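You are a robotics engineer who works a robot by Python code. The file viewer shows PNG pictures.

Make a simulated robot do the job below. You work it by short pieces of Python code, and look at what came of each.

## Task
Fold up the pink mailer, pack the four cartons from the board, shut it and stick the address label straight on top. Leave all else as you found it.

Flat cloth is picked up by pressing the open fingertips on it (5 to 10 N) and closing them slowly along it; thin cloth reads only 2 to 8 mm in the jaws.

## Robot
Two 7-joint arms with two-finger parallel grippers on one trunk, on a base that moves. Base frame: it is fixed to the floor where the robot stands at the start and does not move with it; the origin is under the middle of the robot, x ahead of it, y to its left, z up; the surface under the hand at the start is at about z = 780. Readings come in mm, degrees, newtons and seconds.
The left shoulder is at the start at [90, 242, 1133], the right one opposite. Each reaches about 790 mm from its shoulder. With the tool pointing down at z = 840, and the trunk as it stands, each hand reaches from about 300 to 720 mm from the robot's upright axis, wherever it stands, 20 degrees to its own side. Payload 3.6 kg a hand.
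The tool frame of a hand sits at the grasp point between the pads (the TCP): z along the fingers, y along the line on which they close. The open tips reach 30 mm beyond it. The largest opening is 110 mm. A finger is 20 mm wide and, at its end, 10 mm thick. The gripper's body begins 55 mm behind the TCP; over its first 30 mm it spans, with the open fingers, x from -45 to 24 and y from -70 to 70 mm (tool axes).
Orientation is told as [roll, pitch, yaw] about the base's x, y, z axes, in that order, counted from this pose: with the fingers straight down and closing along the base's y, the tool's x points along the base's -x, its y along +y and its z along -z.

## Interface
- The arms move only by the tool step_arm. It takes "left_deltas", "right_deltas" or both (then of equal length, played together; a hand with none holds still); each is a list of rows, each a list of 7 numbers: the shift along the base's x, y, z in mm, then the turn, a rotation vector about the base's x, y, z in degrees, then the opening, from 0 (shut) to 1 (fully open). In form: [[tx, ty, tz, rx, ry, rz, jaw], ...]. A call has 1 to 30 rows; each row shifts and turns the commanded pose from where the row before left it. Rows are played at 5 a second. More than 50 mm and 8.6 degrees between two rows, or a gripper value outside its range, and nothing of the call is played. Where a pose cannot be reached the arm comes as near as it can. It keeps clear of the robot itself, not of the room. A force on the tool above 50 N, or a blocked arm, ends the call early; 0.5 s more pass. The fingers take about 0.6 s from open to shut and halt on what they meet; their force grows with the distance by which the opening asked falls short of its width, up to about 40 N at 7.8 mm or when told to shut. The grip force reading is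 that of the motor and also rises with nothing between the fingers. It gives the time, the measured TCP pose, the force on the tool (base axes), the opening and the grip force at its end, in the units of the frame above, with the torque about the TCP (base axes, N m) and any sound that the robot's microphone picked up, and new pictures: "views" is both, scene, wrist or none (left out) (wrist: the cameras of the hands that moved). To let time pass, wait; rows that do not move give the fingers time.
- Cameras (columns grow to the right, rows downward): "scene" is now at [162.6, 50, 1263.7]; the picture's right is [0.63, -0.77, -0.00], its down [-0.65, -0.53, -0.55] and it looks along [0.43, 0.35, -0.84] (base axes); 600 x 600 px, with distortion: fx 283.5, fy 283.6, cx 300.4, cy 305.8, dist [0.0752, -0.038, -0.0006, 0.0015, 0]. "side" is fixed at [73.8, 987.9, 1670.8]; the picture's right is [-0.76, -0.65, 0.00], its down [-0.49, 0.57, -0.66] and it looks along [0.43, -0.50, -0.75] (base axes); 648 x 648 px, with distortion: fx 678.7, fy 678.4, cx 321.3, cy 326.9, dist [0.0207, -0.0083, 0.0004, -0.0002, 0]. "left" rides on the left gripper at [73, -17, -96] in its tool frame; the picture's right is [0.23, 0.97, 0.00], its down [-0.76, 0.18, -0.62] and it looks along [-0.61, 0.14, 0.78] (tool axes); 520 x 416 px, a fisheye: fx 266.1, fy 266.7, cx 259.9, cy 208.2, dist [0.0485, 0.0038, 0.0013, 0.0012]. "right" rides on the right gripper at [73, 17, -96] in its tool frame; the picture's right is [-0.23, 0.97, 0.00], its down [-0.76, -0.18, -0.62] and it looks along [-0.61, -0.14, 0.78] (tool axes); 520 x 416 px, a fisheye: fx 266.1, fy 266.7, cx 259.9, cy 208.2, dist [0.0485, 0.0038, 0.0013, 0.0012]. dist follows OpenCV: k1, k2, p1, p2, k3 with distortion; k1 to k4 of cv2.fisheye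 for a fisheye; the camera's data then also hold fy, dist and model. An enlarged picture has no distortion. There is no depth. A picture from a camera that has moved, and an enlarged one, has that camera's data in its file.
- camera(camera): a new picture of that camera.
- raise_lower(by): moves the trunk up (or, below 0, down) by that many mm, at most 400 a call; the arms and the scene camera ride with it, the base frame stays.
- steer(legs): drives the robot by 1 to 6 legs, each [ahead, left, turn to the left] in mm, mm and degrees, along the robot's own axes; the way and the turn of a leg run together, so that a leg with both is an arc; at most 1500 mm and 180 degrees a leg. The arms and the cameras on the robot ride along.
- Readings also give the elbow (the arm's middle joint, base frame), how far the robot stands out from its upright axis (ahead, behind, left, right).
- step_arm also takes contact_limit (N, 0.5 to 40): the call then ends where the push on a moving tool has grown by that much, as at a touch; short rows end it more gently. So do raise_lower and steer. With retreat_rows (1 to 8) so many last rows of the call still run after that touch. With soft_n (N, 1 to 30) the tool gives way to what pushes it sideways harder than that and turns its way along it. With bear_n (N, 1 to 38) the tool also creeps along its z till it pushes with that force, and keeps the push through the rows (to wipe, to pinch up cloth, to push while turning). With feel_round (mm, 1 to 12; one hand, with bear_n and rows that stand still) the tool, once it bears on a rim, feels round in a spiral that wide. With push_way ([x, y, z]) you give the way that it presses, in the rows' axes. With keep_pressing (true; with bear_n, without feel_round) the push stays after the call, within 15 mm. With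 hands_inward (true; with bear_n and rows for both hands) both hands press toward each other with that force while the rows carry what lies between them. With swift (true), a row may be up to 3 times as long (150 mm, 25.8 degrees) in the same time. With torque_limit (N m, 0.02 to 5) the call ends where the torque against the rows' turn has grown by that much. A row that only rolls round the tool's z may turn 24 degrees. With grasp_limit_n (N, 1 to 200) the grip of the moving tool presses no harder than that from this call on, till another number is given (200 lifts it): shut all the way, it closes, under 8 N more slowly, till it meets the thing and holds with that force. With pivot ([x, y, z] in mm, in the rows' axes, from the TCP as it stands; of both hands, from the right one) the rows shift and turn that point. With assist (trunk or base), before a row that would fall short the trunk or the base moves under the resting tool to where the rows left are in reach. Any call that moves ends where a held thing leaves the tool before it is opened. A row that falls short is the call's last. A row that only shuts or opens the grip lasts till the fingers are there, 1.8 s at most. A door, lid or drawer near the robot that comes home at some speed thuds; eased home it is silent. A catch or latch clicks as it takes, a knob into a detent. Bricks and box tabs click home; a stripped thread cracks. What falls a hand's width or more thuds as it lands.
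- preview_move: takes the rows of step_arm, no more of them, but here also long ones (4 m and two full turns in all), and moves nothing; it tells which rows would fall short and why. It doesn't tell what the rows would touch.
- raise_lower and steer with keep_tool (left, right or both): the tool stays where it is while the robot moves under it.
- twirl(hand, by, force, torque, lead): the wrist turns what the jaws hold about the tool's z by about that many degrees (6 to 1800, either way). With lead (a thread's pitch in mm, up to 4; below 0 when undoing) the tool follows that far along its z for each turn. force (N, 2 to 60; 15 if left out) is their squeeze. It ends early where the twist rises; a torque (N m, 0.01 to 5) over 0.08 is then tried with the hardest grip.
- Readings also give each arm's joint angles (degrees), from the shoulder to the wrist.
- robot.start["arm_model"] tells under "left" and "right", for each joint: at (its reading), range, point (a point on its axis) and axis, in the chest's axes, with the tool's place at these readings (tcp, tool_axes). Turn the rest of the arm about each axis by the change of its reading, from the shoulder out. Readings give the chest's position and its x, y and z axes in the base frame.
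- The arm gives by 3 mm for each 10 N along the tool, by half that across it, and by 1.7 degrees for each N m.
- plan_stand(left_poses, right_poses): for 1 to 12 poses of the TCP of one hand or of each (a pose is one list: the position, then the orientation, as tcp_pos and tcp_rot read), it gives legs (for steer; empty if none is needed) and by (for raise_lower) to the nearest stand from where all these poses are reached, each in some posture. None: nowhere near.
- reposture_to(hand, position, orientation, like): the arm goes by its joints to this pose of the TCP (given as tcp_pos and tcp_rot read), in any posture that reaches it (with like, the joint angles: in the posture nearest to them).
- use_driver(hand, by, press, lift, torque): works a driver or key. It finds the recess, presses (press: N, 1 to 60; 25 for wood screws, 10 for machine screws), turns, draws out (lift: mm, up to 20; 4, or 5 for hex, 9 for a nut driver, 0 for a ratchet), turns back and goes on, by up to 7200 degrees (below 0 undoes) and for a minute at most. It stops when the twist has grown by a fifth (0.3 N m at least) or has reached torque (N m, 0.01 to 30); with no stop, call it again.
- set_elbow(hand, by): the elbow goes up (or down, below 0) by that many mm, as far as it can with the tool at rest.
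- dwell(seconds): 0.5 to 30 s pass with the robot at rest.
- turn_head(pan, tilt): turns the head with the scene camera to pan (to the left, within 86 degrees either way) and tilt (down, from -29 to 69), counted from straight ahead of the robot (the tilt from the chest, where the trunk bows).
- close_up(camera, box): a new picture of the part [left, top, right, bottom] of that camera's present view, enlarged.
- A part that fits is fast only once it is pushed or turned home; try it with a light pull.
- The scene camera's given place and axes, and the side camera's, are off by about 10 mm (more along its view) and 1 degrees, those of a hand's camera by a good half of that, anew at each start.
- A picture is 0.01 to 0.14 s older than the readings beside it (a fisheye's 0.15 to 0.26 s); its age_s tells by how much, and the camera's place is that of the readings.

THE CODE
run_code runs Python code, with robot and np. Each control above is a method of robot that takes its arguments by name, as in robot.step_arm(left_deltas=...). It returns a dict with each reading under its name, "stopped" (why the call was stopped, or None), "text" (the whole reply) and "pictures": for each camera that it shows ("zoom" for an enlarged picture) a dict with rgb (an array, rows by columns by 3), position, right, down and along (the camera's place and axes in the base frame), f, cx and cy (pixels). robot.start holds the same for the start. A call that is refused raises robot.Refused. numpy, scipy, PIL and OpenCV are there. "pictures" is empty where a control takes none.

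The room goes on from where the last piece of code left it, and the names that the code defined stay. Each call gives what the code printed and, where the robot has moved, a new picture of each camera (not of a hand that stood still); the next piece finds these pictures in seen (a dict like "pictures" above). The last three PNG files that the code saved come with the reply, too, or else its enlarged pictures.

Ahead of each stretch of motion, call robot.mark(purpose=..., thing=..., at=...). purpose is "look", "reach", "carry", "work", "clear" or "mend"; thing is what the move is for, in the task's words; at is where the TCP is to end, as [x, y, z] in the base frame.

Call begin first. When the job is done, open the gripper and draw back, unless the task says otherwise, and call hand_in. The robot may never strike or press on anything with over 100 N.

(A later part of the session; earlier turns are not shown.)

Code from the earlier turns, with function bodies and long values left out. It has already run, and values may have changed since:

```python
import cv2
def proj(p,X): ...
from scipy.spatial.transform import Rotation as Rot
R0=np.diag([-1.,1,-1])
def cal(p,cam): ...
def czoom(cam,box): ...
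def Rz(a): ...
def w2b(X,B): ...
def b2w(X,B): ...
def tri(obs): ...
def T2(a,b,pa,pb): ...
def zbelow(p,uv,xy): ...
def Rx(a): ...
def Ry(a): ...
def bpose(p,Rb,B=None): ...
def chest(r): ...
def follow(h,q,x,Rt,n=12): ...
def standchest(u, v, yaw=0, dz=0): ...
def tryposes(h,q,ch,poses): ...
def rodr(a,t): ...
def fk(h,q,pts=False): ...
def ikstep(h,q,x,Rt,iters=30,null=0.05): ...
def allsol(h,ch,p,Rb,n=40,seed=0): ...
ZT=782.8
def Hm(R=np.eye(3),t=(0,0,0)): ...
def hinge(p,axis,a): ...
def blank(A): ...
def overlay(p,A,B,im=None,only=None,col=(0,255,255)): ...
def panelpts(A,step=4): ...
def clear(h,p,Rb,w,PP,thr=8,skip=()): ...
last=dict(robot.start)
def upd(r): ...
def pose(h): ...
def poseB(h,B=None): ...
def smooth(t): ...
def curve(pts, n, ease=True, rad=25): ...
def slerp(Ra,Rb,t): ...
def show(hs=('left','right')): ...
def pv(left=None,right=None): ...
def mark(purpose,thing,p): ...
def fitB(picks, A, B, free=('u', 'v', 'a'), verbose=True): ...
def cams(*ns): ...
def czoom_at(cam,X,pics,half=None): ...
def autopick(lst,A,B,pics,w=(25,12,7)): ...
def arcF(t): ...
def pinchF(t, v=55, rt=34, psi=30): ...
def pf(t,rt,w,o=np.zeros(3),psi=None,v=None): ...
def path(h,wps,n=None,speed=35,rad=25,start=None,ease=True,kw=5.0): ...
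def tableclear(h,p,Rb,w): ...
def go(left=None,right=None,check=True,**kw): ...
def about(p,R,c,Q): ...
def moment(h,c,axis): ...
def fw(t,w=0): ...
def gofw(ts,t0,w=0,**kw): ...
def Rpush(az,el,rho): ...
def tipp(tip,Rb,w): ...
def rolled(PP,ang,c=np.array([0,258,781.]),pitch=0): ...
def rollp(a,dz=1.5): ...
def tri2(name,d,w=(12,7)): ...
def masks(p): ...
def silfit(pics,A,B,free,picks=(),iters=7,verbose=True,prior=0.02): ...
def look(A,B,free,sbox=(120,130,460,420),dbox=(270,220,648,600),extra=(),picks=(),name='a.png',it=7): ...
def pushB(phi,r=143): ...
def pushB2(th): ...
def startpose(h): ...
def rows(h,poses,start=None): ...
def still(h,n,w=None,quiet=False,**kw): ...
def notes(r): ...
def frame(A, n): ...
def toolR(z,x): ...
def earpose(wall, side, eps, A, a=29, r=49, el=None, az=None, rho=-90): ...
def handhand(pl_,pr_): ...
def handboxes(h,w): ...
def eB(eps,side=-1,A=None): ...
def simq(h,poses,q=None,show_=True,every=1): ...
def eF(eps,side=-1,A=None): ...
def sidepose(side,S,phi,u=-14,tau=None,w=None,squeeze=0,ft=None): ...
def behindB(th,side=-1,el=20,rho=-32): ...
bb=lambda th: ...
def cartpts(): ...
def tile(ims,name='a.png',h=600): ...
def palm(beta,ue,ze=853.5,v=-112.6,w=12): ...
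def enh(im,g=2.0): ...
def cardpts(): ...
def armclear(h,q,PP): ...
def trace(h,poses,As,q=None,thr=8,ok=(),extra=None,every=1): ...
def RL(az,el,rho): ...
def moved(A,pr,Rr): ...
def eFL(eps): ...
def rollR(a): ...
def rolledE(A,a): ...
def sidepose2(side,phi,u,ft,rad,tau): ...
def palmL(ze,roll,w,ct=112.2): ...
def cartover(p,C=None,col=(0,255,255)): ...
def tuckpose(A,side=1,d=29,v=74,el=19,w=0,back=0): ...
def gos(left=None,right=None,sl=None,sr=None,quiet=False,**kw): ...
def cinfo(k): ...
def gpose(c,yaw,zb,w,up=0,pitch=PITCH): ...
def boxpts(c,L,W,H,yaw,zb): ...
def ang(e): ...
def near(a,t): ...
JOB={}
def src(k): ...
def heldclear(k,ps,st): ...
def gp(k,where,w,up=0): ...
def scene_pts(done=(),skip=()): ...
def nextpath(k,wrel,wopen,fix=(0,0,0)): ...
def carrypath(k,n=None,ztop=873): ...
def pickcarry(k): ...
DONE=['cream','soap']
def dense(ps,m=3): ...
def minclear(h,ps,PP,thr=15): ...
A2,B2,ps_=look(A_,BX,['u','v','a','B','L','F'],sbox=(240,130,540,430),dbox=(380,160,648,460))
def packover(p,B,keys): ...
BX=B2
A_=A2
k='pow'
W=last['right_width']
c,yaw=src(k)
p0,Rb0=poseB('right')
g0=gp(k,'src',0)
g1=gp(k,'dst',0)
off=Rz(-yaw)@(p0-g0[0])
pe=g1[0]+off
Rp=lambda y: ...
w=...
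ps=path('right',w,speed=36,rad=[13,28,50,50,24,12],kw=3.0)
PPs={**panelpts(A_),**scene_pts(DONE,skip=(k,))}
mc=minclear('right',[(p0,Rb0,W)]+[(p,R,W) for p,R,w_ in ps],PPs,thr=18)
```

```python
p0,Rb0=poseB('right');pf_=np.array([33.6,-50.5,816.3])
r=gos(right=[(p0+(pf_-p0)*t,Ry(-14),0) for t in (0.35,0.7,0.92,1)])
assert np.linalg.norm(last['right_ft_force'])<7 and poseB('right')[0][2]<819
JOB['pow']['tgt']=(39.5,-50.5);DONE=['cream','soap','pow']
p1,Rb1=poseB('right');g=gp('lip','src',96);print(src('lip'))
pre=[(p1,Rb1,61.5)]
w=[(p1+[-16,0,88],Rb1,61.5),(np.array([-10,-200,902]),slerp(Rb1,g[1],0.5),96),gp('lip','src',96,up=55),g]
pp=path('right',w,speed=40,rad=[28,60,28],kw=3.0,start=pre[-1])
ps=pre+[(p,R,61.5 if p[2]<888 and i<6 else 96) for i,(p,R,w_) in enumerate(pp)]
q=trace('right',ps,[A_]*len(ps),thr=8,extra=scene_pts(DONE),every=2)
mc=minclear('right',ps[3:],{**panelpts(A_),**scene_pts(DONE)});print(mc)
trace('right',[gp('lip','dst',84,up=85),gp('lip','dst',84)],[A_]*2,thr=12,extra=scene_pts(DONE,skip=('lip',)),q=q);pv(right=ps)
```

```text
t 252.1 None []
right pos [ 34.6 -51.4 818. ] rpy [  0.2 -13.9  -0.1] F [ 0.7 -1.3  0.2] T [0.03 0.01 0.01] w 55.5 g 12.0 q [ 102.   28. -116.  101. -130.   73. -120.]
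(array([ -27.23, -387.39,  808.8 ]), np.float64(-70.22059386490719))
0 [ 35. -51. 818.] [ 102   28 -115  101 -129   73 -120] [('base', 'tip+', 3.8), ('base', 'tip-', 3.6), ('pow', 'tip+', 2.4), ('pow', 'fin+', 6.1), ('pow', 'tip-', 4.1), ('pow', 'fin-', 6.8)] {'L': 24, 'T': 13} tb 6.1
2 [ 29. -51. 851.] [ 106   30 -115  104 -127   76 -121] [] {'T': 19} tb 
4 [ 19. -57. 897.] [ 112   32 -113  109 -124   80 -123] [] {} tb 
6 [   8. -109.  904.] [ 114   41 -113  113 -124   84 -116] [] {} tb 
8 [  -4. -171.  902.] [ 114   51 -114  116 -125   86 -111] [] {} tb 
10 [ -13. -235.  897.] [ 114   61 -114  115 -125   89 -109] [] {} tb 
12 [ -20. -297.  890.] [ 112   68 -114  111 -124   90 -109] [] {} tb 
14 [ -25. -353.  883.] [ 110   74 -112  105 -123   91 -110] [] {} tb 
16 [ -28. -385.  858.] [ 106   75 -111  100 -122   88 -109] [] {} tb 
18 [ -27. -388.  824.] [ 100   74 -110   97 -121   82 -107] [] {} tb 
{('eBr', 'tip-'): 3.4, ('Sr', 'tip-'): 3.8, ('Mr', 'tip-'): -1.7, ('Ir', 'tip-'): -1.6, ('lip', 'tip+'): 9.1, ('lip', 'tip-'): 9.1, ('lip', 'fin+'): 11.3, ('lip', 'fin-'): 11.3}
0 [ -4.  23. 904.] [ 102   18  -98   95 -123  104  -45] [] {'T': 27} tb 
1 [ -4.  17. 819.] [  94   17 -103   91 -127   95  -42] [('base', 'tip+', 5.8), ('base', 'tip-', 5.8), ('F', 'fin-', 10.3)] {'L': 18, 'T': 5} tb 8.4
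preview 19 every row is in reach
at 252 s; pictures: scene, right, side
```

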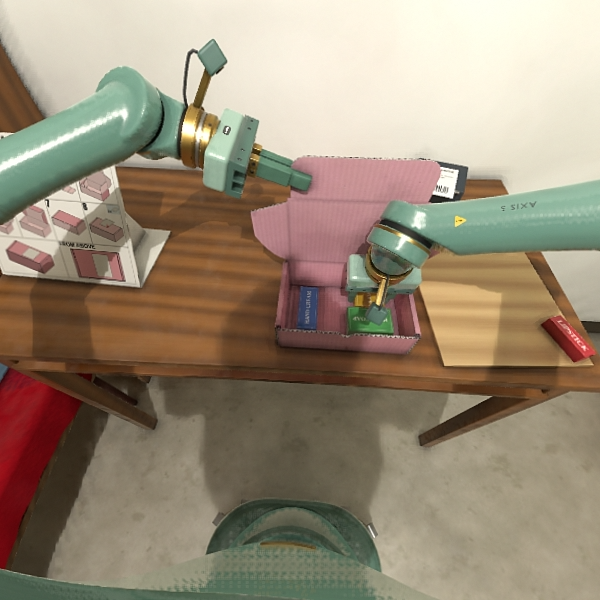

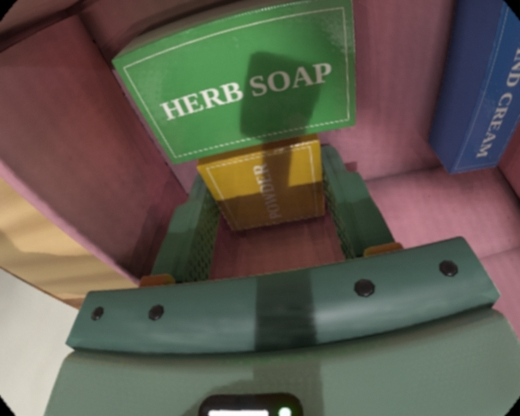

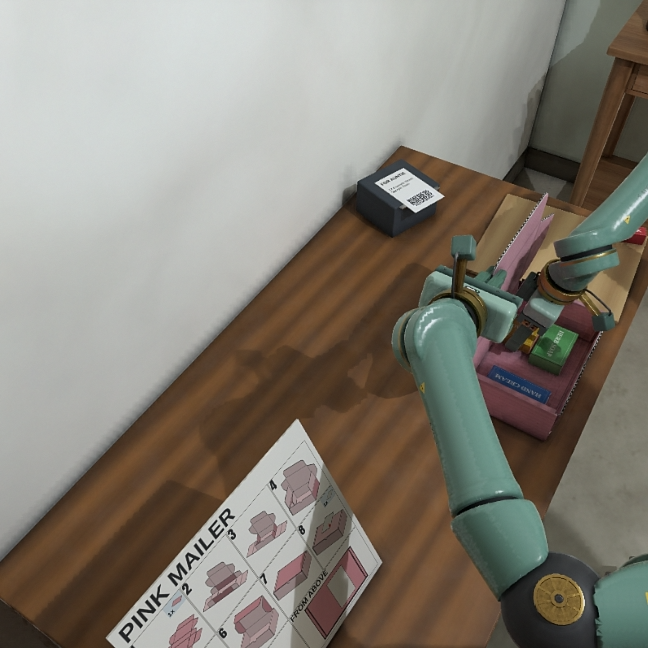

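```python
JOB['lip']['tgt']=(-7,18)
ps=pre+[(p,R,61.5 if i<6 else 96) for i,(p,R,w_) in enumerate(pp)]
mc=minclear('right',ps[3:],{**panelpts(A_),**scene_pts(DONE)});print(mc);assert min(mc.values())>6
mark('reach','lipstick carton',ps[-1][0])
r=gos(right=ps);show(['left'])
A2,B2,ps_=look(A_,BX,['u','v','a','B','L','F'],sbox=(240,130,540,430),dbox=(380,160,648,460));print(w2b(B2[0],BX),B2[1]-BX[1])
tile([packover(czoom('scene',(270,240,430,400)),B2,JOB),packover(czoom('side',(470,290,620,440)),B2,JOB)],'b.png')
```

```text
{('Mr', 'tip-'): 14.5, ('Ir', 'tip-'): 14.8, ('lip', 'tip+'): 9.1, ('lip', 'tip-'): 9.1, ('lip', 'fin+'): 11.3, ('lip', 'fin-'): 11.3}
t 256.6 None []
right pos [ -27.4 -388.2  824.8] rpy [ -0.2  -4.1 -69.8] F [ 0.   0.  -0.8] T [-0.01 -0.01  0.02] w 96.4 g 0.1 q [ 105.   72. -118.   97. -118.   78. -106.]
left pos [  72.9  101.6 1029.2] rpy [-0.1 71.  89.8] F [ 1.  -0.4 -2.2] T [ 0.09 -0.04 -0.03] w 2.0 g 39.8 q [ 84.  35. -72.  85. 149. -58. 132.]
fit {'u': 0.8, 'v': 0.1, 'a': -0.0, 'B': 84.5, 'L': 7.6, 'F': 88.9} sd [0.1 0.1 0.1 0.3 0.4 0.2] med 0.73 B in B0 [ -65.3 -118.4    0. ] -0.47
[0.78 0.1  0.  ] -0.0007177021566686648
at 257 s; pictures: scene, right, side, a.png, b.png
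```

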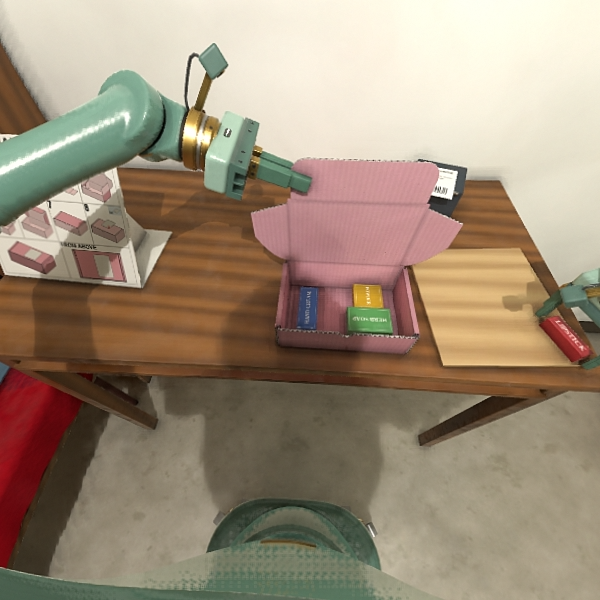

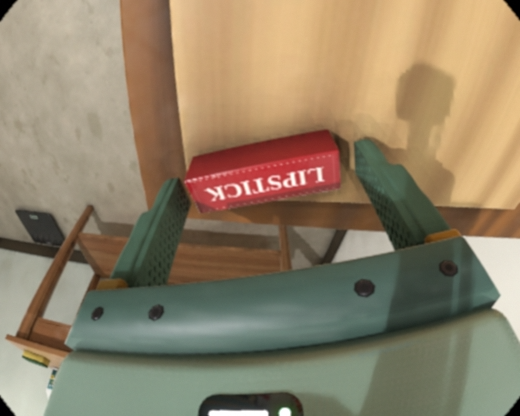

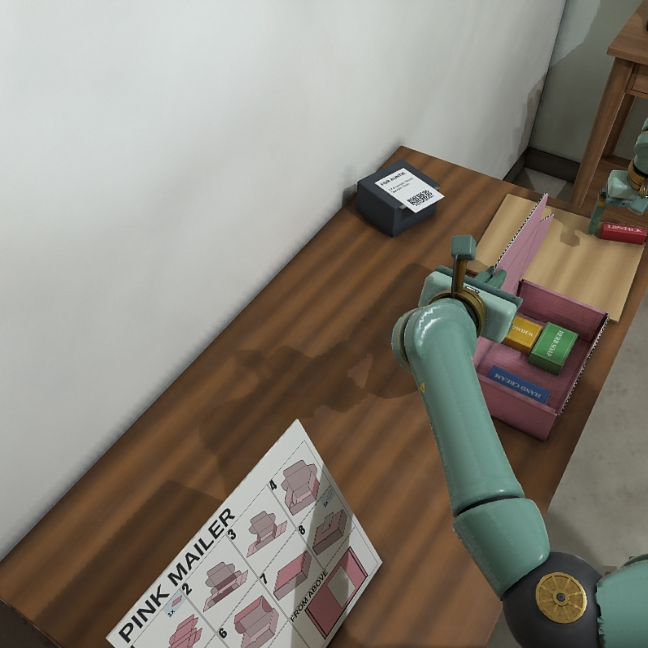

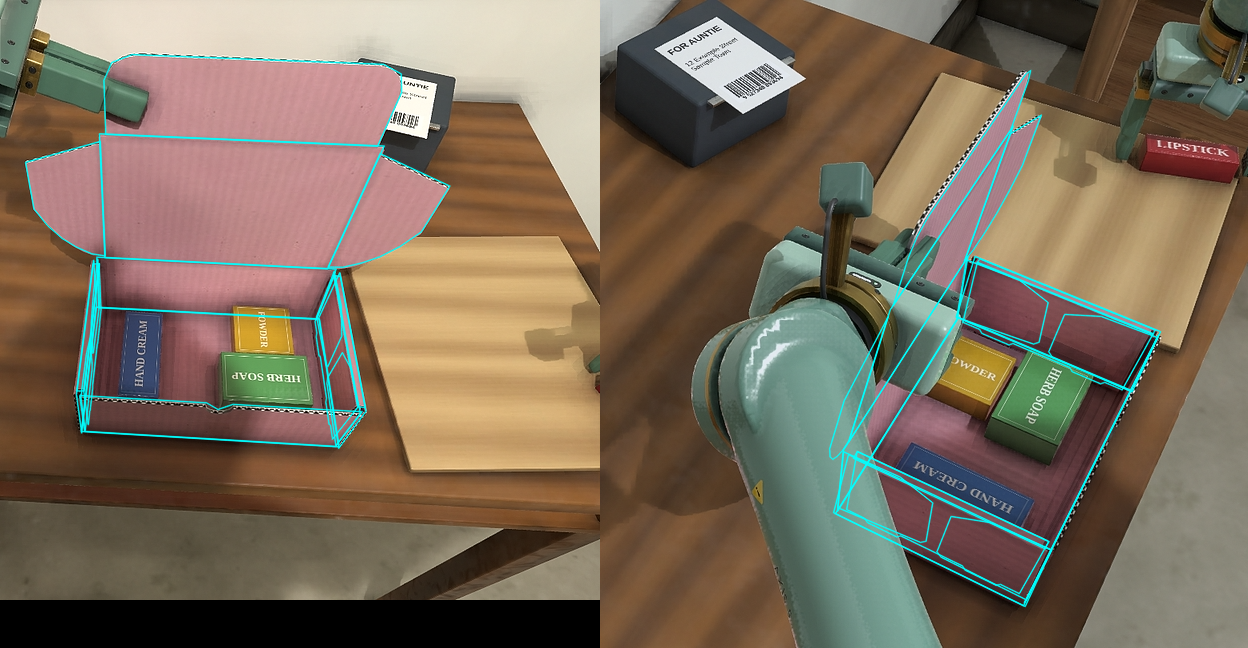

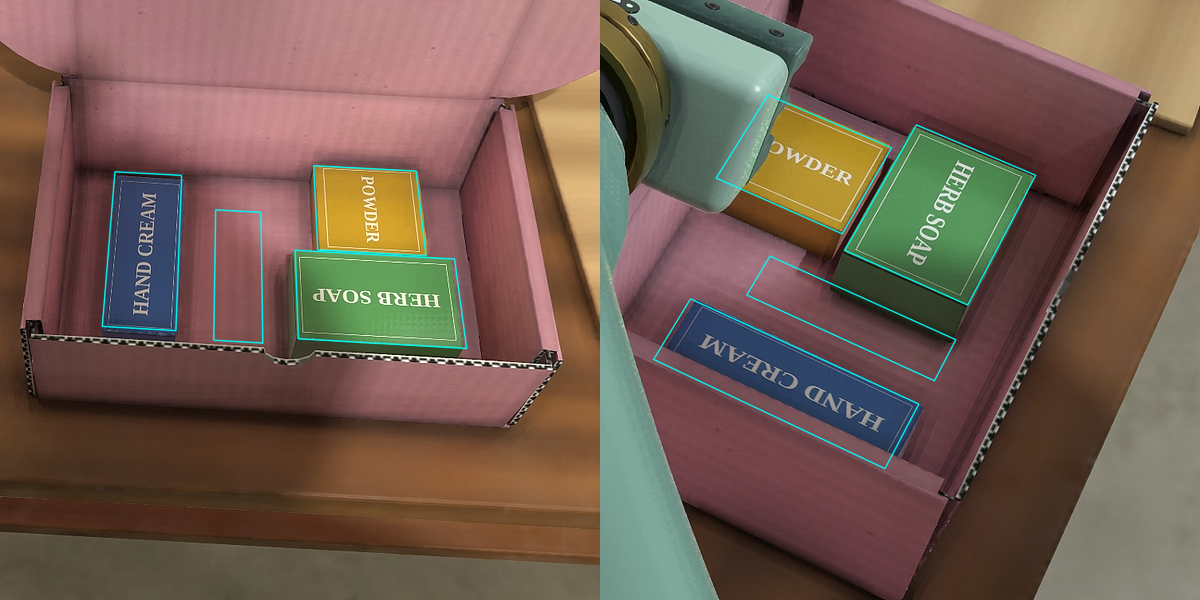

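```python
BX=B2;A_=A2;k='lip'
r=still('right',1,w=0,grasp_limit_n=14);W=last['right_width'];assert abs(W-77.7)<3
c,yaw=src(k);p0,Rb0=poseB('right');g0=gp(k,'src',0);g1=gp(k,'dst',0);off=Rz(-yaw)@(p0-g0[0]);off[1]=0;pe=g1[0]+Rz(-90)@off;print(off,pe)
w=[(p0+[2,4,45],slerp(Rb0,g1[1],0.08),0),(np.array([-16,-200,p0[2]+88]),slerp(Rb0,g1[1],0.7),0),(np.array([pe[0]-1,pe[1]+1,p0[2]+88]),g1[1],0),(pe+[0,1,34],g1[1],0),(pe+[0,1,0],g1[1],0)]
ps=path('right',w,speed=36,rad=[28,50,28,12],kw=3.0)
hc=heldclear(k,ps,(p0,Rb0));print(hc)
mc=minclear('right',[(p0,Rb0,W)]+[(p,R,W) for p,R,w_ in ps],{**panelpts(A_),**scene_pts(DONE,skip=(k,))},thr=15);print(mc)
print(min(handhand((*poseB('left'),2),(p,R,W)) for p,R,w_ in ps[-6:]))
assert all(h[1]>8 for h in hc) and min(mc.values())>4
mark('carry','lipstick carton',pe)
r=gos(right=ps);show(['left'])
```

```text
t 258.6 None []
right pos [ -28.9 -388.2  827.4] rpy [  0.1  -4.1 -69.9] F [1.  0.2 2.1] T [-0.   -0.02 -0.01] w 76.7 g 11.3 q [ 105.   73. -118.   97. -118.   78. -106.]
[-0.05  0.    3.47] [ -7.    17.64 822.7 ]
[]
{('F', 'fin-'): 11.1, ('base', 'tip+'): 9.4, ('base', 'tip-'): 9.4}
(20.1, 'fin+', 'wrist')
t 262.1 None []
right pos [ -6.2  19.4 821.4] rpy [ -0.3  -4.3 -90.1] F [-0.4 -0.   0.6] T [-0.02 -0.07 -0.06] w 76.6 g 11.8 q [  96.   16. -106.   91. -123.   91.  -40.]
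left pos [  72.   101.7 1029.1] rpy [-0.1 71.  89.8] F [ 0.4 -0.1 -1.3] T [0.07 0.04 0.02] w 2.0 g 40.7 q [ 84.  35. -72.  85. 149. -58. 132.]
at 262 s; pictures: scene, right, side
```

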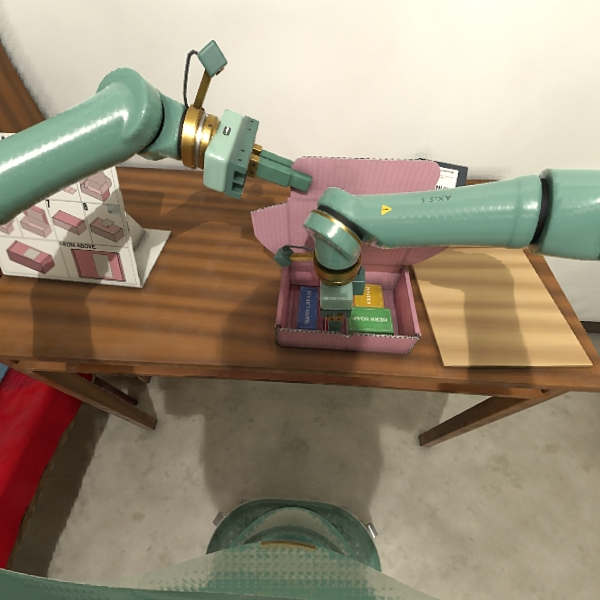

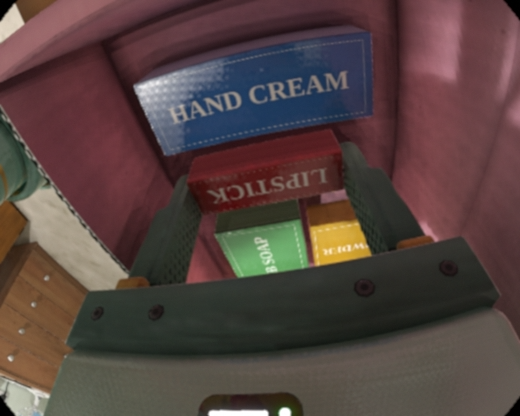

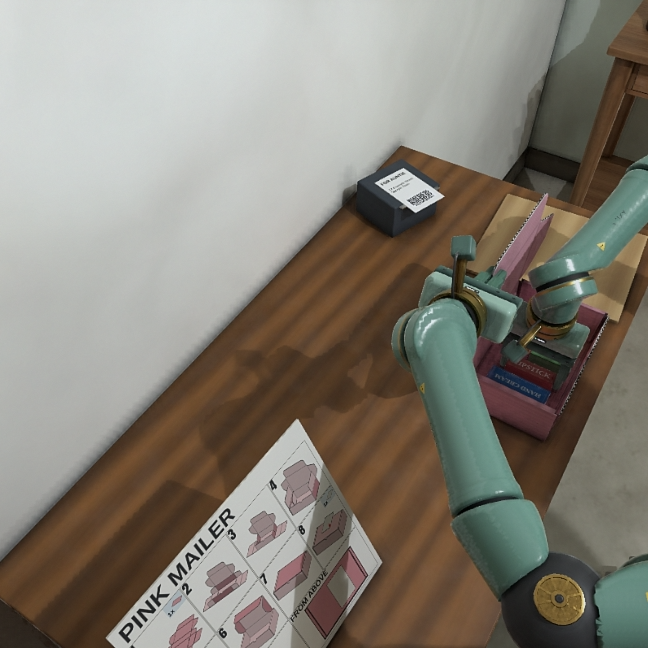

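```python
DONE=['cream','soap','pow','lip'];JOB['lip']['tgt']=(-6.2,19.5)
def lidframe(A):
    f,Rm=frame(A,'L');o=f([141,0,ZT-0.4]);return o,Rm   # columns of Rm: along the lid, v, inner normal
def flappose(A,side,phi,s=88,el=22,az=0,w=None,camup=True):
    o,Rm=lidframe(A);f=np.radians(phi);r=np.interp(phi,[75,105],[51,44])
    C=np.array([104.3+r*np.cos(f),r*np.sin(f)])+1.9*np.array([np.sin(f),-np.cos(f)])   # (outward, normal)
    npad=C[1]-np.interp(phi,[78,102],[10,0]);vt=C[0]+10*np.sin(np.radians(el))
    if w is None: w=58 if phi<100 else npad+np.interp(phi,[100,160],[12,2.2])
    e=np.radians(el);z=np.array([-np.sin(e),-side*np.cos(e),0]);x=np.array([np.cos(e),-side*np.sin(e),0])*(1 if camup else -1);R=np.stack([x,np.cross(z,x),z],1)
    piv=np.array([s,side*vt,npad]);tip=piv-[0,0,w/2]
    Qa=Rot.from_rotvec([side*np.radians(az),0,0]).as_matrix();tip=piv+Qa@(tip-piv);R=Qa@R
    return tipp(o+Rm@tip,Rm@R@R0.T,w)
def flip(p): return (p[0],p[1]@Rz(180),p[2])
def lidA(A,theta,T,B=None): 
    B=A['B'] if B is None else B;return {**A,'B':B,'L':180-theta-B,'T':T}
AF={**A_,'dl':88,'dr':88}
keysR=[flappose(A_,-1,f) for f in (-20,45,90,130,166)]+[tuckpose(A_,-1,back=50,w=30),tuckpose(A_,-1,w=2)]+[tuckpose(lidA(AF,th,T,B),-1,w=2) for th,T,B in ((78,20,88),(68,40,91),(58,55,91.5),(48,70,91.5),(40,86,91.5))]
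AsR=[{**A_,'dr':max(f,7)} for f in (-20,45,90,130,166)]+[{**A_,'dr':88}]*2+[lidA(AF,th,T,B) for th,T,B in ((78,20,88),(68,40,91),(58,55,91.5),(48,70,91.5),(40,86,91.5))]
print('camera up');q=trace('right',keysR,AsR,thr=5,ok=('T','dr','L'))
up0=(np.array([0,-120,930.]),Rz(-90)@Ry(4),80)
pv(right=[up0]+keysR)
```

```text
camera up
0 [ 133. -183.  953.] [  83   40  -72   45  -67  101 -127] [] {} tb 
1 [  79. -173.  951.] [  75   53  -68   70  -62   87 -116] [] {} tb 
2 [  61. -138.  950.] [  73   54  -67   80  -61   78 -108] [] {} tb 
3 [  61. -109.  950.] [  73   52  -67   83  -61   73 -103] [] {} tb 
4 [ 70. -94. 950.] [  73   49  -68   81  -62   72 -102] [] {} tb 
5 [  72. -150. 1045.] [  81   55  -64   79  -60   85 -102] [] {} tb 
6 [  73. -102. 1029.] [ 80  51 -65  83 -60  77 -97] [] {} tb 
7 [  25. -102. 1020.] [  66   62  -56  104  -57   55 -114] [] {} tb 
8 [ -15. -102.  999.] [  44   67  -43  116  -49   40 -147] [] {} tb 
9 [ -42. -102.  972.] [  15   51  -13  119  -65   49 -172] [] {} tb 
10 [ -59. -102.  941.] [   4   31    2  127  -99   60 -172] SHORT 16.1 16.9 [] {} tb 
11 [ -64. -102.  913.] [  13   64  -33  131  -89    3 -172] SHORT 27.5 30.1 [] {} tb 
preview 13 right hand would fall short: row 12, 13 (row 12: joint 7 at its end (1 is at the shoulder); short by 29.0 mm and 22.0 degrees; another posture of the arm reaches the last pose; with assist the robot looks for a place from which the rows are in reach)
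at 262 s; pictures: scene, side
```

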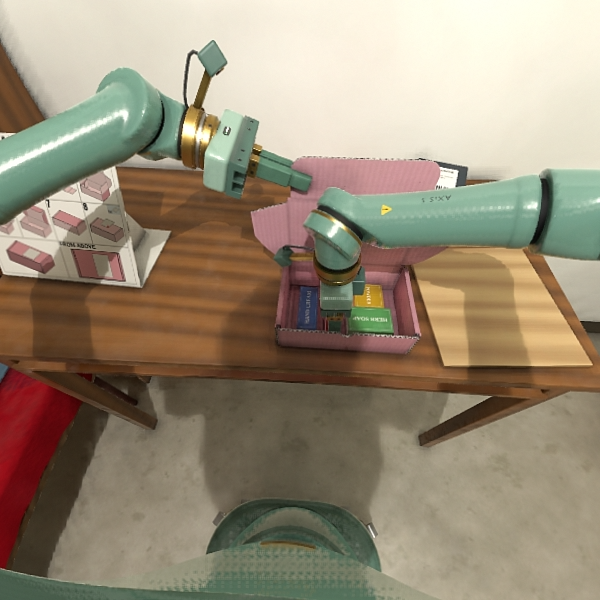

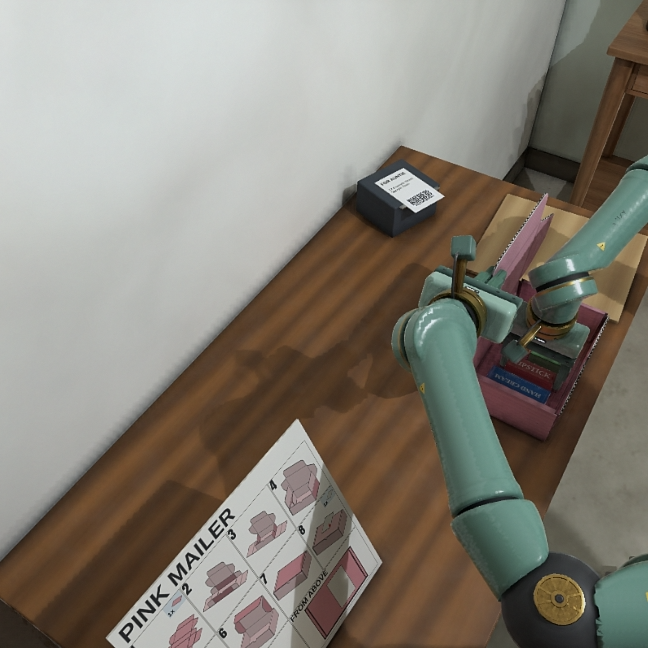

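```python
mid=(np.array([20,-260,945.]),Rx(35)@Rz(-180),58)
print('camera down');q=trace('right',[up0,mid]+[flip(p) for p in keysR],[A_,A_]+AsR,thr=5,ok=('T','dr','L'))
pv(right=[up0,mid]+[flip(p) for p in keysR])
def vblock(A,el=48,vtip=35,lt=42,ll=42,gap=0):
    # fingertips on the outer faces of lid and tuck, jaws across the corner
    fL,RL_=frame(A,'L');fT,RT_=frame(A,'T')
    a=fL([279.5-ll,vtip,ZT-2.3]);b=fT([279.5+lt,vtip,ZT-2.3]);y=(a-b)/np.linalg.norm(a-b);w=np.linalg.norm(a-b)
    bis=np.cross(y,[0,1,0.]);bis*=np.sign(bis[2]);e=np.radians(el)
    z=-np.array([0,1,0])*np.cos(e)-bis*np.sin(e);x=-np.array([0,1,0])*np.sin(e)+bis*np.cos(e);R=np.stack([x,np.cross(z,x),z],1)
    return tipp((a+b)/2+bis*(10*np.cos(e)+gap),R@R0.T,w)
for az in (0,12):
    keysL=[tuckpose(A_,back=45,w=20)]+[flappose(A_,1,f,az=az) for f in (-20,45,90,130,166)]
    AsL=[A_]+[{**A_,'dl':max(f,2),'dr':88} for f in (-20,45,90,130,166)]
    print('az',az);q=trace('left',keysL,AsL,thr=5,ok=('T','dl','L'))
AV=[lidA(AF,th,T,91.5) for th,T in ((40,86),(33,105),(24,106),(14,100))]
for el in (45,55):
    print(el);trace('left',[vblock(A,el=el) for A in AV],AV,thr=8,ok=('T','L'),q=q)
print(handhand(vblock(AV[0]),flip(keysR[-1])))
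```

```text
camera down
0 [   0. -120.  930.] [ 109   45 -102  107 -113   93  -57] [] {} tb 
1 [  20. -260.  945.] [ 95  68 -88  89 -85  89 -10] [] {} tb 
2 [ 133. -183.  953.] [ 87  41 -83  45 -57  98  51] [] {} tb 
3 [  79. -173.  951.] [ 82  54 -80  70 -53  84  61] [] {} tb 
4 [  61. -138.  950.] [ 81  55 -80  80 -51  74  69] [] {} tb 
5 [  61. -109.  950.] [ 81  53 -80  83 -51  69  73] [] {} tb 
6 [ 70. -94. 950.] [ 81  50 -80  81 -52  68  74] [] {} tb 
7 [  72. -150. 1045.] [ 89  56 -77  79 -51  82  74] [] {} tb 
8 [  73. -102. 1029.] [ 87  53 -77  83 -51  73  79] [] {} tb 
9 [  25. -102. 1020.] [ 76  64 -70 104 -48  51  61] [] {} tb 
10 [ -15. -102.  999.] [ 56  70 -58 116 -37  36  25] [] {} tb 
11 [ -42. -102.  972.] [ 32  68 -41 119 -27  34 -16] [] {} tb 
12 [ -59. -102.  941.] [ 16  59 -29 114 -30  45 -52] [] {} tb 
13 [ -64. -102.  913.] [ 14  49 -26 105 -38  61 -81] [] {} tb 
preview 14 every row is in reach
az 0
0 [  72.  145. 1043.] [ 83  40 -67  87 151 -64 132] [] {} tb 
1 [133. 183. 953.] [ 76  30 -61  60 152 -81 122] [('card', 'wrist', -6.2)] {'card': 5} tb 
2 [ 79. 173. 951.] [ 70  38 -59  80 145 -71 127] [] {} tb 
3 [ 61. 138. 950.] [ 68  37 -60  86 139 -65 130] [] {} tb 
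4 [ 61. 109. 950.] [ 69  33 -61  86 135 -62 132] [] {} tb 
5 [ 70.  94. 950.] [ 70  30 -61  83 134 -62 133] [] {} tb 
az 12
0 [  72.  145. 1043.] [ 83  40 -67  87 151 -64 132] [] {} tb 
1 [126. 189. 952.] [ 73  39 -64  76 142 -59 126] [] {'card': 20} tb 
2 [ 73. 179. 950.] [ 69  46 -64  93 135 -49 130] [] {} tb 
3 [ 55. 143. 950.] [ 70  45 -68  98 127 -42 136] [] {} tb 
4 [ 55. 113. 950.] [ 72  41 -71  98 122 -39 140] [] {} tb 
5 [ 64.  95. 950.] [ 74  37 -72  95 121 -38 140] [('L', 'tip-', -1.6), ('L', 'fin-', -5.2), ('dl', 'fin-', -5.9)] {} tb 
45
0 [-36.  56. 942.] [ 101   33 -100  111  107  -42  172] [] {} tb 
1 [-45.  56. 923.] [ 135   10 -147  120  135   20  123] [] {} tb 
2 [-55.  56. 904.] [ 130    9 -147  125  147   35   94] [] {} tb 
3 [-63.  56. 883.] [ 124    9 -147  126  147   47   78] [('F', 'tip+', -0.4), ('F', 'fin+', 7.8)] {} tb 
55
0 [-36.  52. 944.] [ 121   23 -120  110  117  -34  172] [] {} tb 
1 [-46.  52. 925.] [ 141    1 -147  120  161   15  110] [] {} tb 
2 [-56.  52. 906.] [ 136    1 -147  125  164   35   90] SHORT 0.6 1.3 [] {} tb 
3 [-64.  52. 885.] [ 131   -1 -147  128  163   51   76] [('F', 'tip+', -0.4)] {} tb 
(98.4, 'tip+', 'tip-')
at 262 s; pictures: scene, side
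```

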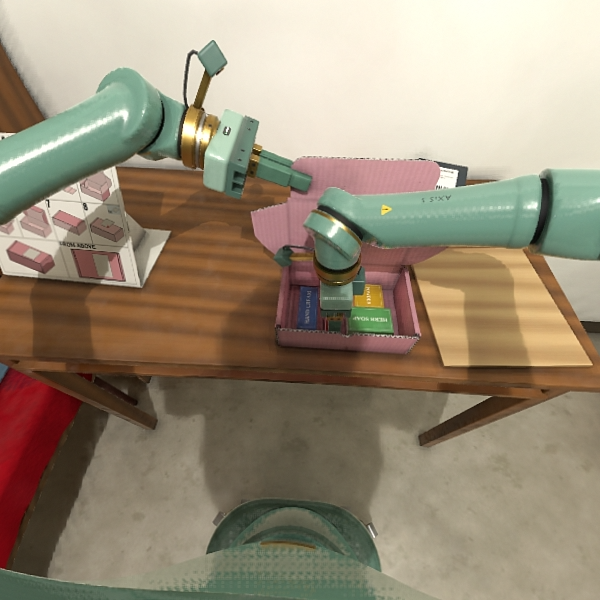

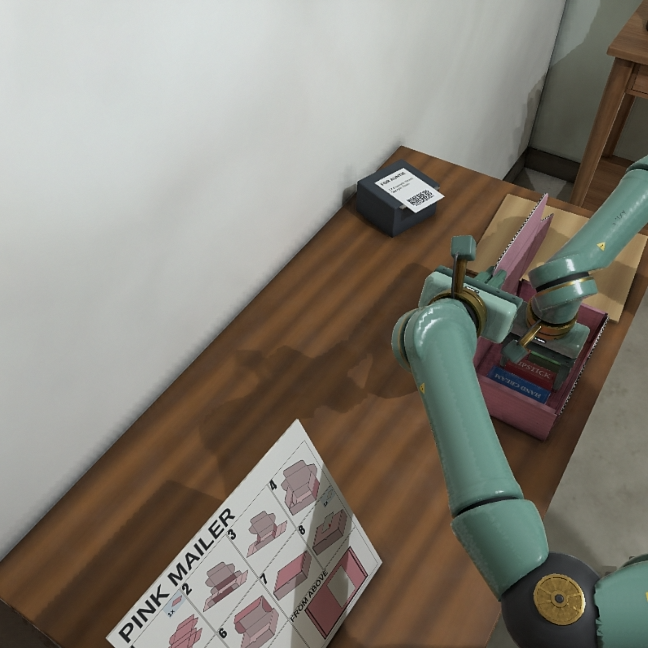

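```python
p1,Rb1=poseB('right');RT=lambda tilt,roll:Rx(tilt)@Rz(-90-roll)
fp=flip(flappose(A_,-1,-18));zf=(fp[1]@R0)[:,2]
pre=[(p1,Rb1,82.5)]
w=[(p1+[-2,0,84],Rb1,82.5),(np.array([-40,-110,925]),RT(14,45),58),(np.array([-15,-235,950]),RT(42,115),58),(fp[0]-38*zf+[-6,0,0],fp[1],58),fp]
pp=path('right',w,speed=44,rad=[26,60,60,26],kw=4.6,start=pre[-1],ease=False)
ps=pre+[(p,R,82.5 if i<4 else 58) for i,(p,R,w_) in enumerate(pp)];print(len(ps))
PPs={**panelpts(A_),**scene_pts(DONE)}
print(minclear('right',ps[2:],PPs,thr=20))
q=trace('right',ps,[A_]*len(ps),thr=6,every=2);pv(right=ps)
print(min(handhand((*poseB('left'),2),p) for p in ps[:9]))
```

```text
28
{('T', 'cam'): 1.6}
0 [ -6.  19. 821.] [  97   16 -107   91 -123   91  -40] [] {'L': 20, 'T': 5} tb 10.3
2 [ -9.  16. 895.] [ 105   18 -104   96 -118   97  -42] [] {'T': 27} tb 
4 [-17. -18. 911.] [ 105   28 -100  103 -116   96  -31] [] {} tb 
6 [-28. -62. 918.] [ 102   40  -97  110 -115   93  -20] [] {} tb 
8 [ -33. -104.  925.] [  99   51  -93  115 -113   89  -10] [('T', 'cam', 5.8)] {} tb 
10 [ -33. -133.  930.] [  97   58  -89  113 -106   88   -4] [] {} tb 
12 [ -30. -161.  935.] [ 94  63 -87 109 -98  87   1] [] {} tb 
14 [ -24. -188.  941.] [ 92  67 -84 105 -91  86   6] [] {} tb 
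16 [ -13. -209.  946.] [ 89  69 -82 100 -84  85  13] [] {} tb 
18 [   4. -223.  951.] [ 88  69 -81  94 -78  85  21] [] {} tb 
20 [  29. -229.  955.] [ 87  64 -81  83 -73  91  26] [] {} tb 
22 [  60. -226.  959.] [ 87  58 -81  70 -68  96  33] [] {} tb 
24 [  94. -223.  963.] [ 87  51 -81  57 -64 101  40] [] {} tb 
26 [ 120. -216.  965.] [ 86  45 -80  47 -61 103  49] [] {} tb 
preview 28 every row is in reach
(15.6, 'tip+', 'cam')
at 262 s; pictures: scene, side
```

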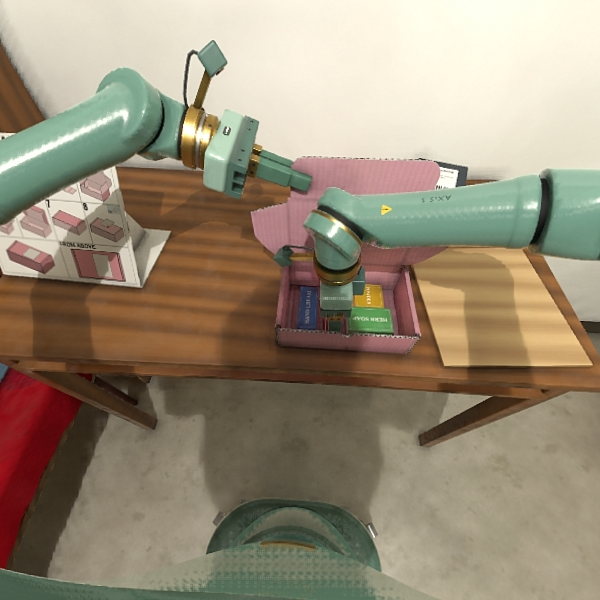

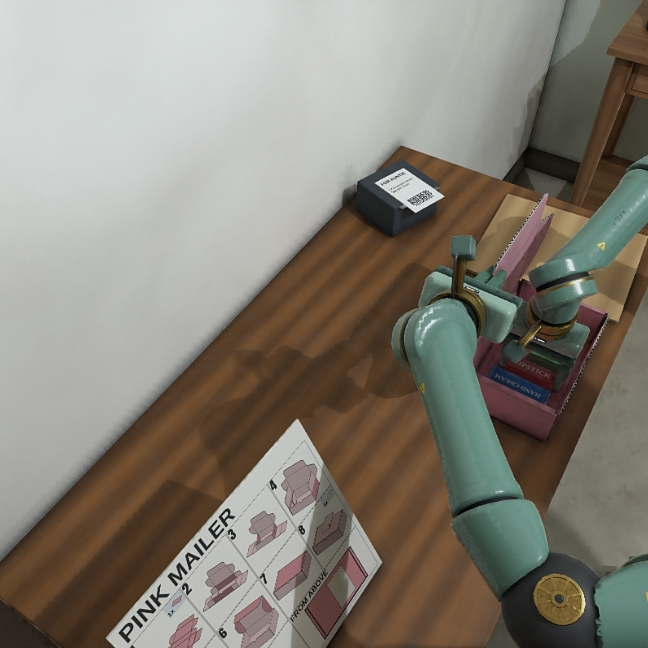

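```python
w=[(p1+[-3,0,84],Rb1,82.5),(np.array([-60,-115,928]),RT(16,38),58),(np.array([-34,-238,950]),RT(44,112),58),(fp[0]-38*zf+[-6,0,0],fp[1],58),fp]
pp=path('right',w,speed=44,rad=[24,60,60,26],kw=4.6,start=pre[-1],ease=False)
pp=pp[:-1]+[((pp[-2][0]*0.3+pp[-1][0]*0.7),pp[-1][1],58),pp[-1]]
ps=pre+[(p,R,82.5 if i<4 else 58) for i,(p,R,w_) in enumerate(pp)];print(len(ps))
mc=minclear('right',ps[1:],PPs,thr=20);print(mc);print(min(handhand((*poseB('left'),2),p) for p in ps[:9]))
assert min(v for k_,v in mc.items() if k_[0] in('T','L','dr'))>10 and len(ps)<=30
mark('reach','right dust flap of the pink mailer',fp[0])
r=gos(right=ps);show(['left'])
A2,B2,ps_=look(A_,BX,['u','v','a','B','L','F','dr'],sbox=(240,130,540,430),dbox=(380,160,648,460));print(w2b(B2[0],BX),B2[1]-BX[1])
tile([packover(czoom('scene',(270,240,430,400)),B2,JOB),packover(czoom('side',(470,290,620,440)),B2,JOB)],'b.png')
```

```text
29
{('F', 'tip-'): 11.9, ('F', 'fin-'): 14.3}
(17.4, 'fin+', 'wrist')
Traceback (most recent call last):
  File "code146", line 6, in <module>
    assert min(v for k_,v in mc.items() if k_[0] in('T','L','dr'))>10 and len(ps)<=30
           ~~~^^^^^^^^^^^^^^^^^^^^^^^^^^^^^^^^^^^^^^^^^^^^^^^^^^^^
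ValueError: min() iterable argument is empty
at 262 s; pictures: none, as the robot has not moved
```

```python
mark('reach','right dust flap of the pink mailer',fp[0])
r=gos(right=ps);show(['left'])
A2,B2,ps_=look(A_,BX,['u','v','a','B','L','F','dr'],sbox=(240,130,540,430),dbox=(380,160,648,460));print(w2b(B2[0],BX),B2[1]-BX[1])
tile([packover(czoom('scene',(270,240,430,400)),B2,JOB),packover(czoom('side',(470,290,620,440)),B2,JOB)],'b.png')
```

```text
t 268.6 None []
right pos [ 130.8 -185.9  951.5] rpy [ -5.2 -67.7  94.8] F [-0.3  0.6 -1.5] T [-0.03  0.    0.02] w 57.7 g 0.0 q [ 85.  41. -80.  45. -60.  99.  51.]
left pos [  72.1  101.4 1029.2] rpy [-0.1 71.  89.8] F [-0.5 -0.3 -2.4] T [ 0.07 -0.07  0.  ] w 2.0 g 40.0 q [ 84.  35. -72.  85. 149. -58. 132.]
fit {'u': -0.0, 'v': -0.1, 'a': 0.0, 'B': 84.1, 'L': 8.3, 'F': 88.9, 'dr': 7.4} sd [0.1 0.1 0.1 0.4 0.5 0.2 0.5] med 0.62 B in B0 [ -65.3 -118.5    0. ] -0.45
[-0.01 -0.08  0.  ] 0.01910328509024417
at 269 s; pictures: scene, right, side, a.png, b.png
```

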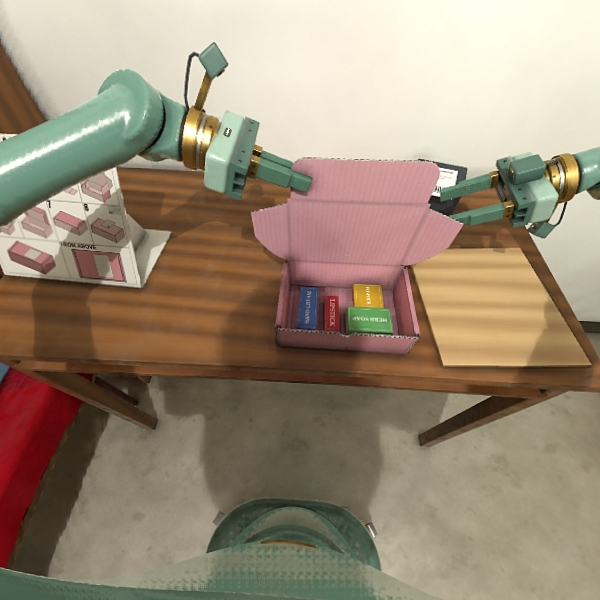

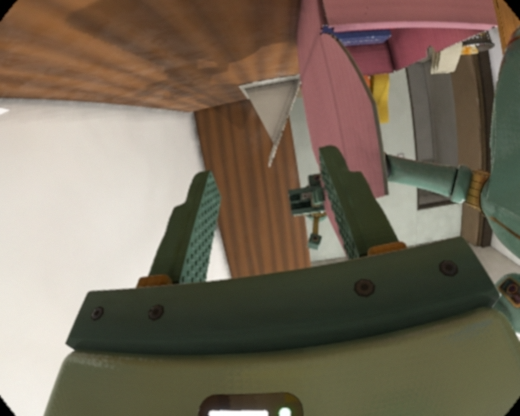

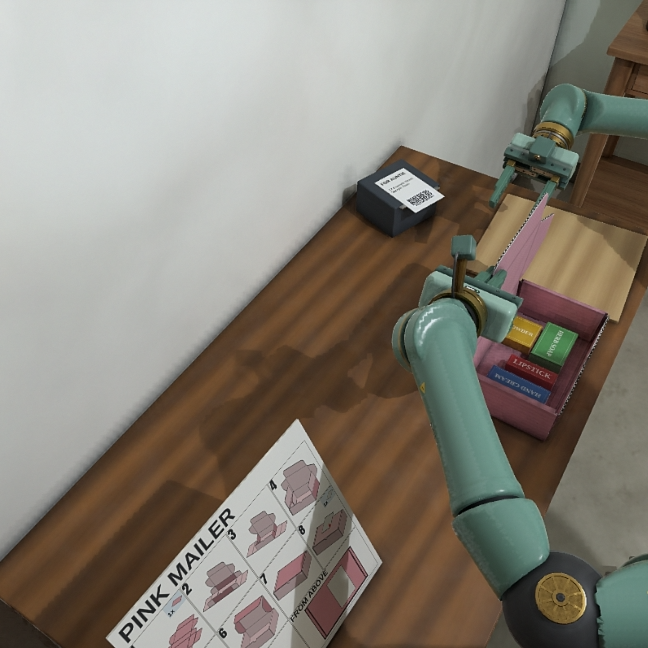

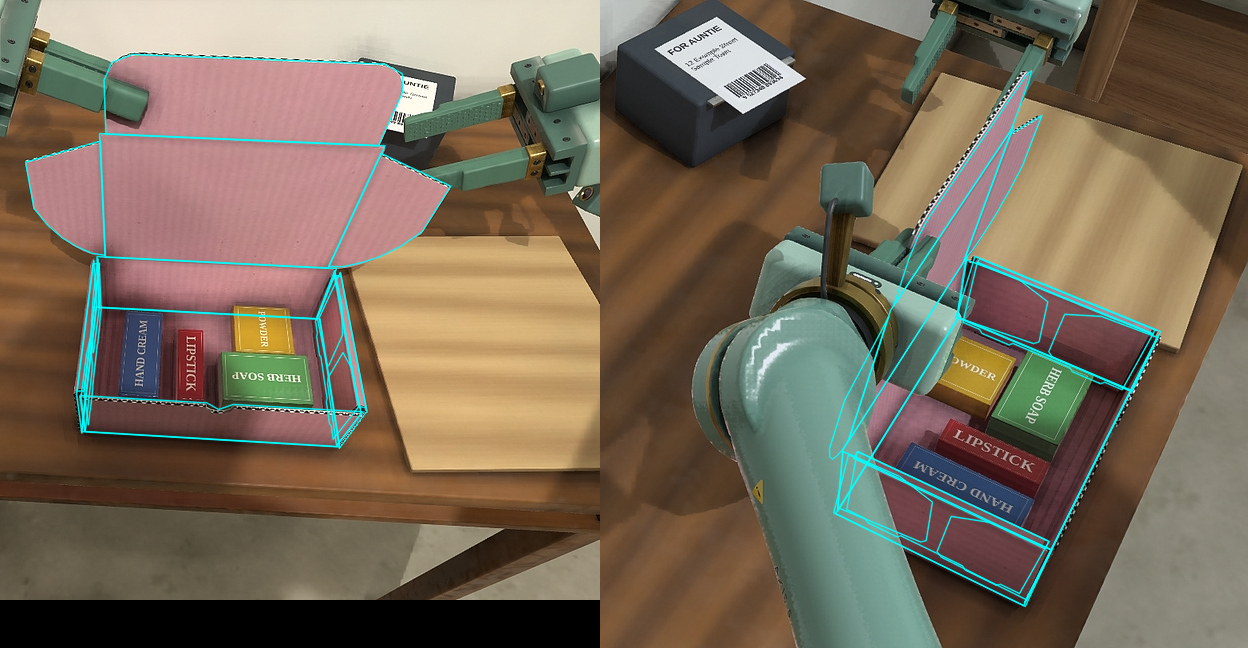

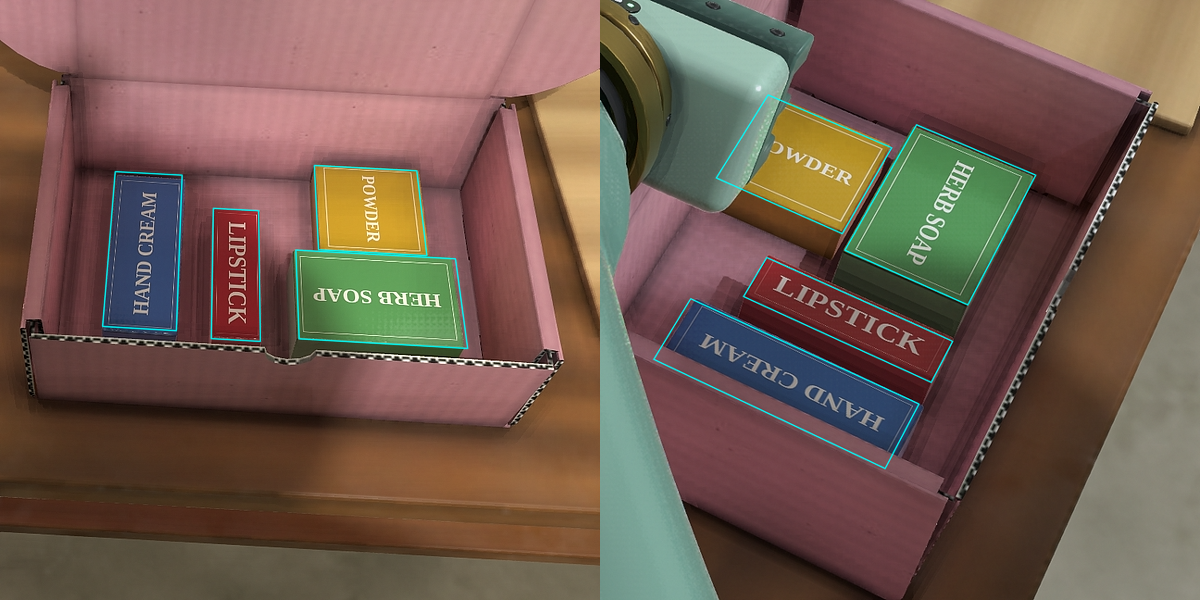

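```python
BX=B2;A_=A2
fs=[-4,12,28,44,60,75,90,104,118,132,145,156,164,169,169]
sw=[flip(flappose(A_,-1,f)) for f in fs]
mark('work','right dust flap of the pink mailer',sw[-1][0])
r=gos(right=sw);show(['left'])
A2,B2,ps_=look({**A_,'dr':169},BX,['u','v','a','B','L','F'],sbox=(240,130,540,430),dbox=(380,160,648,460));print(w2b(B2[0],BX),B2[1]-BX[1])
```

```text
t 272.1 None []
right pos [ 69.7 -91.7 950.8] rpy [ -6.5 -68.1  96.3] F [-1.4 -1.4 -0.3] T [-0.01  0.02  0.04] w 28.2 g 1.1 q [ 78.  50. -76.  81. -55.  69.  75.]
left pos [  72.4  101.7 1029.4] rpy [-0.4 71.1 89.7] F [ 1.   0.4 -0.8] T [ 0.08 -0.11  0.14] w 2.0 g 40.0 q [ 84.  35. -72.  85. 148. -58. 132.]
fit {'u': 0.0, 'v': -0.3, 'a': 0.4, 'B': 84.4, 'L': 7.6, 'F': 89.0} sd [0.1 0.1 0.1 0.4 0.5 0.2] med 0.78 B in B0 [ -65.2 -118.8    0. ] -0.09
[ 0.03 -0.29  0.  ] 0.36106351012874605
at 272 s; pictures: scene, right, side, a.png
```

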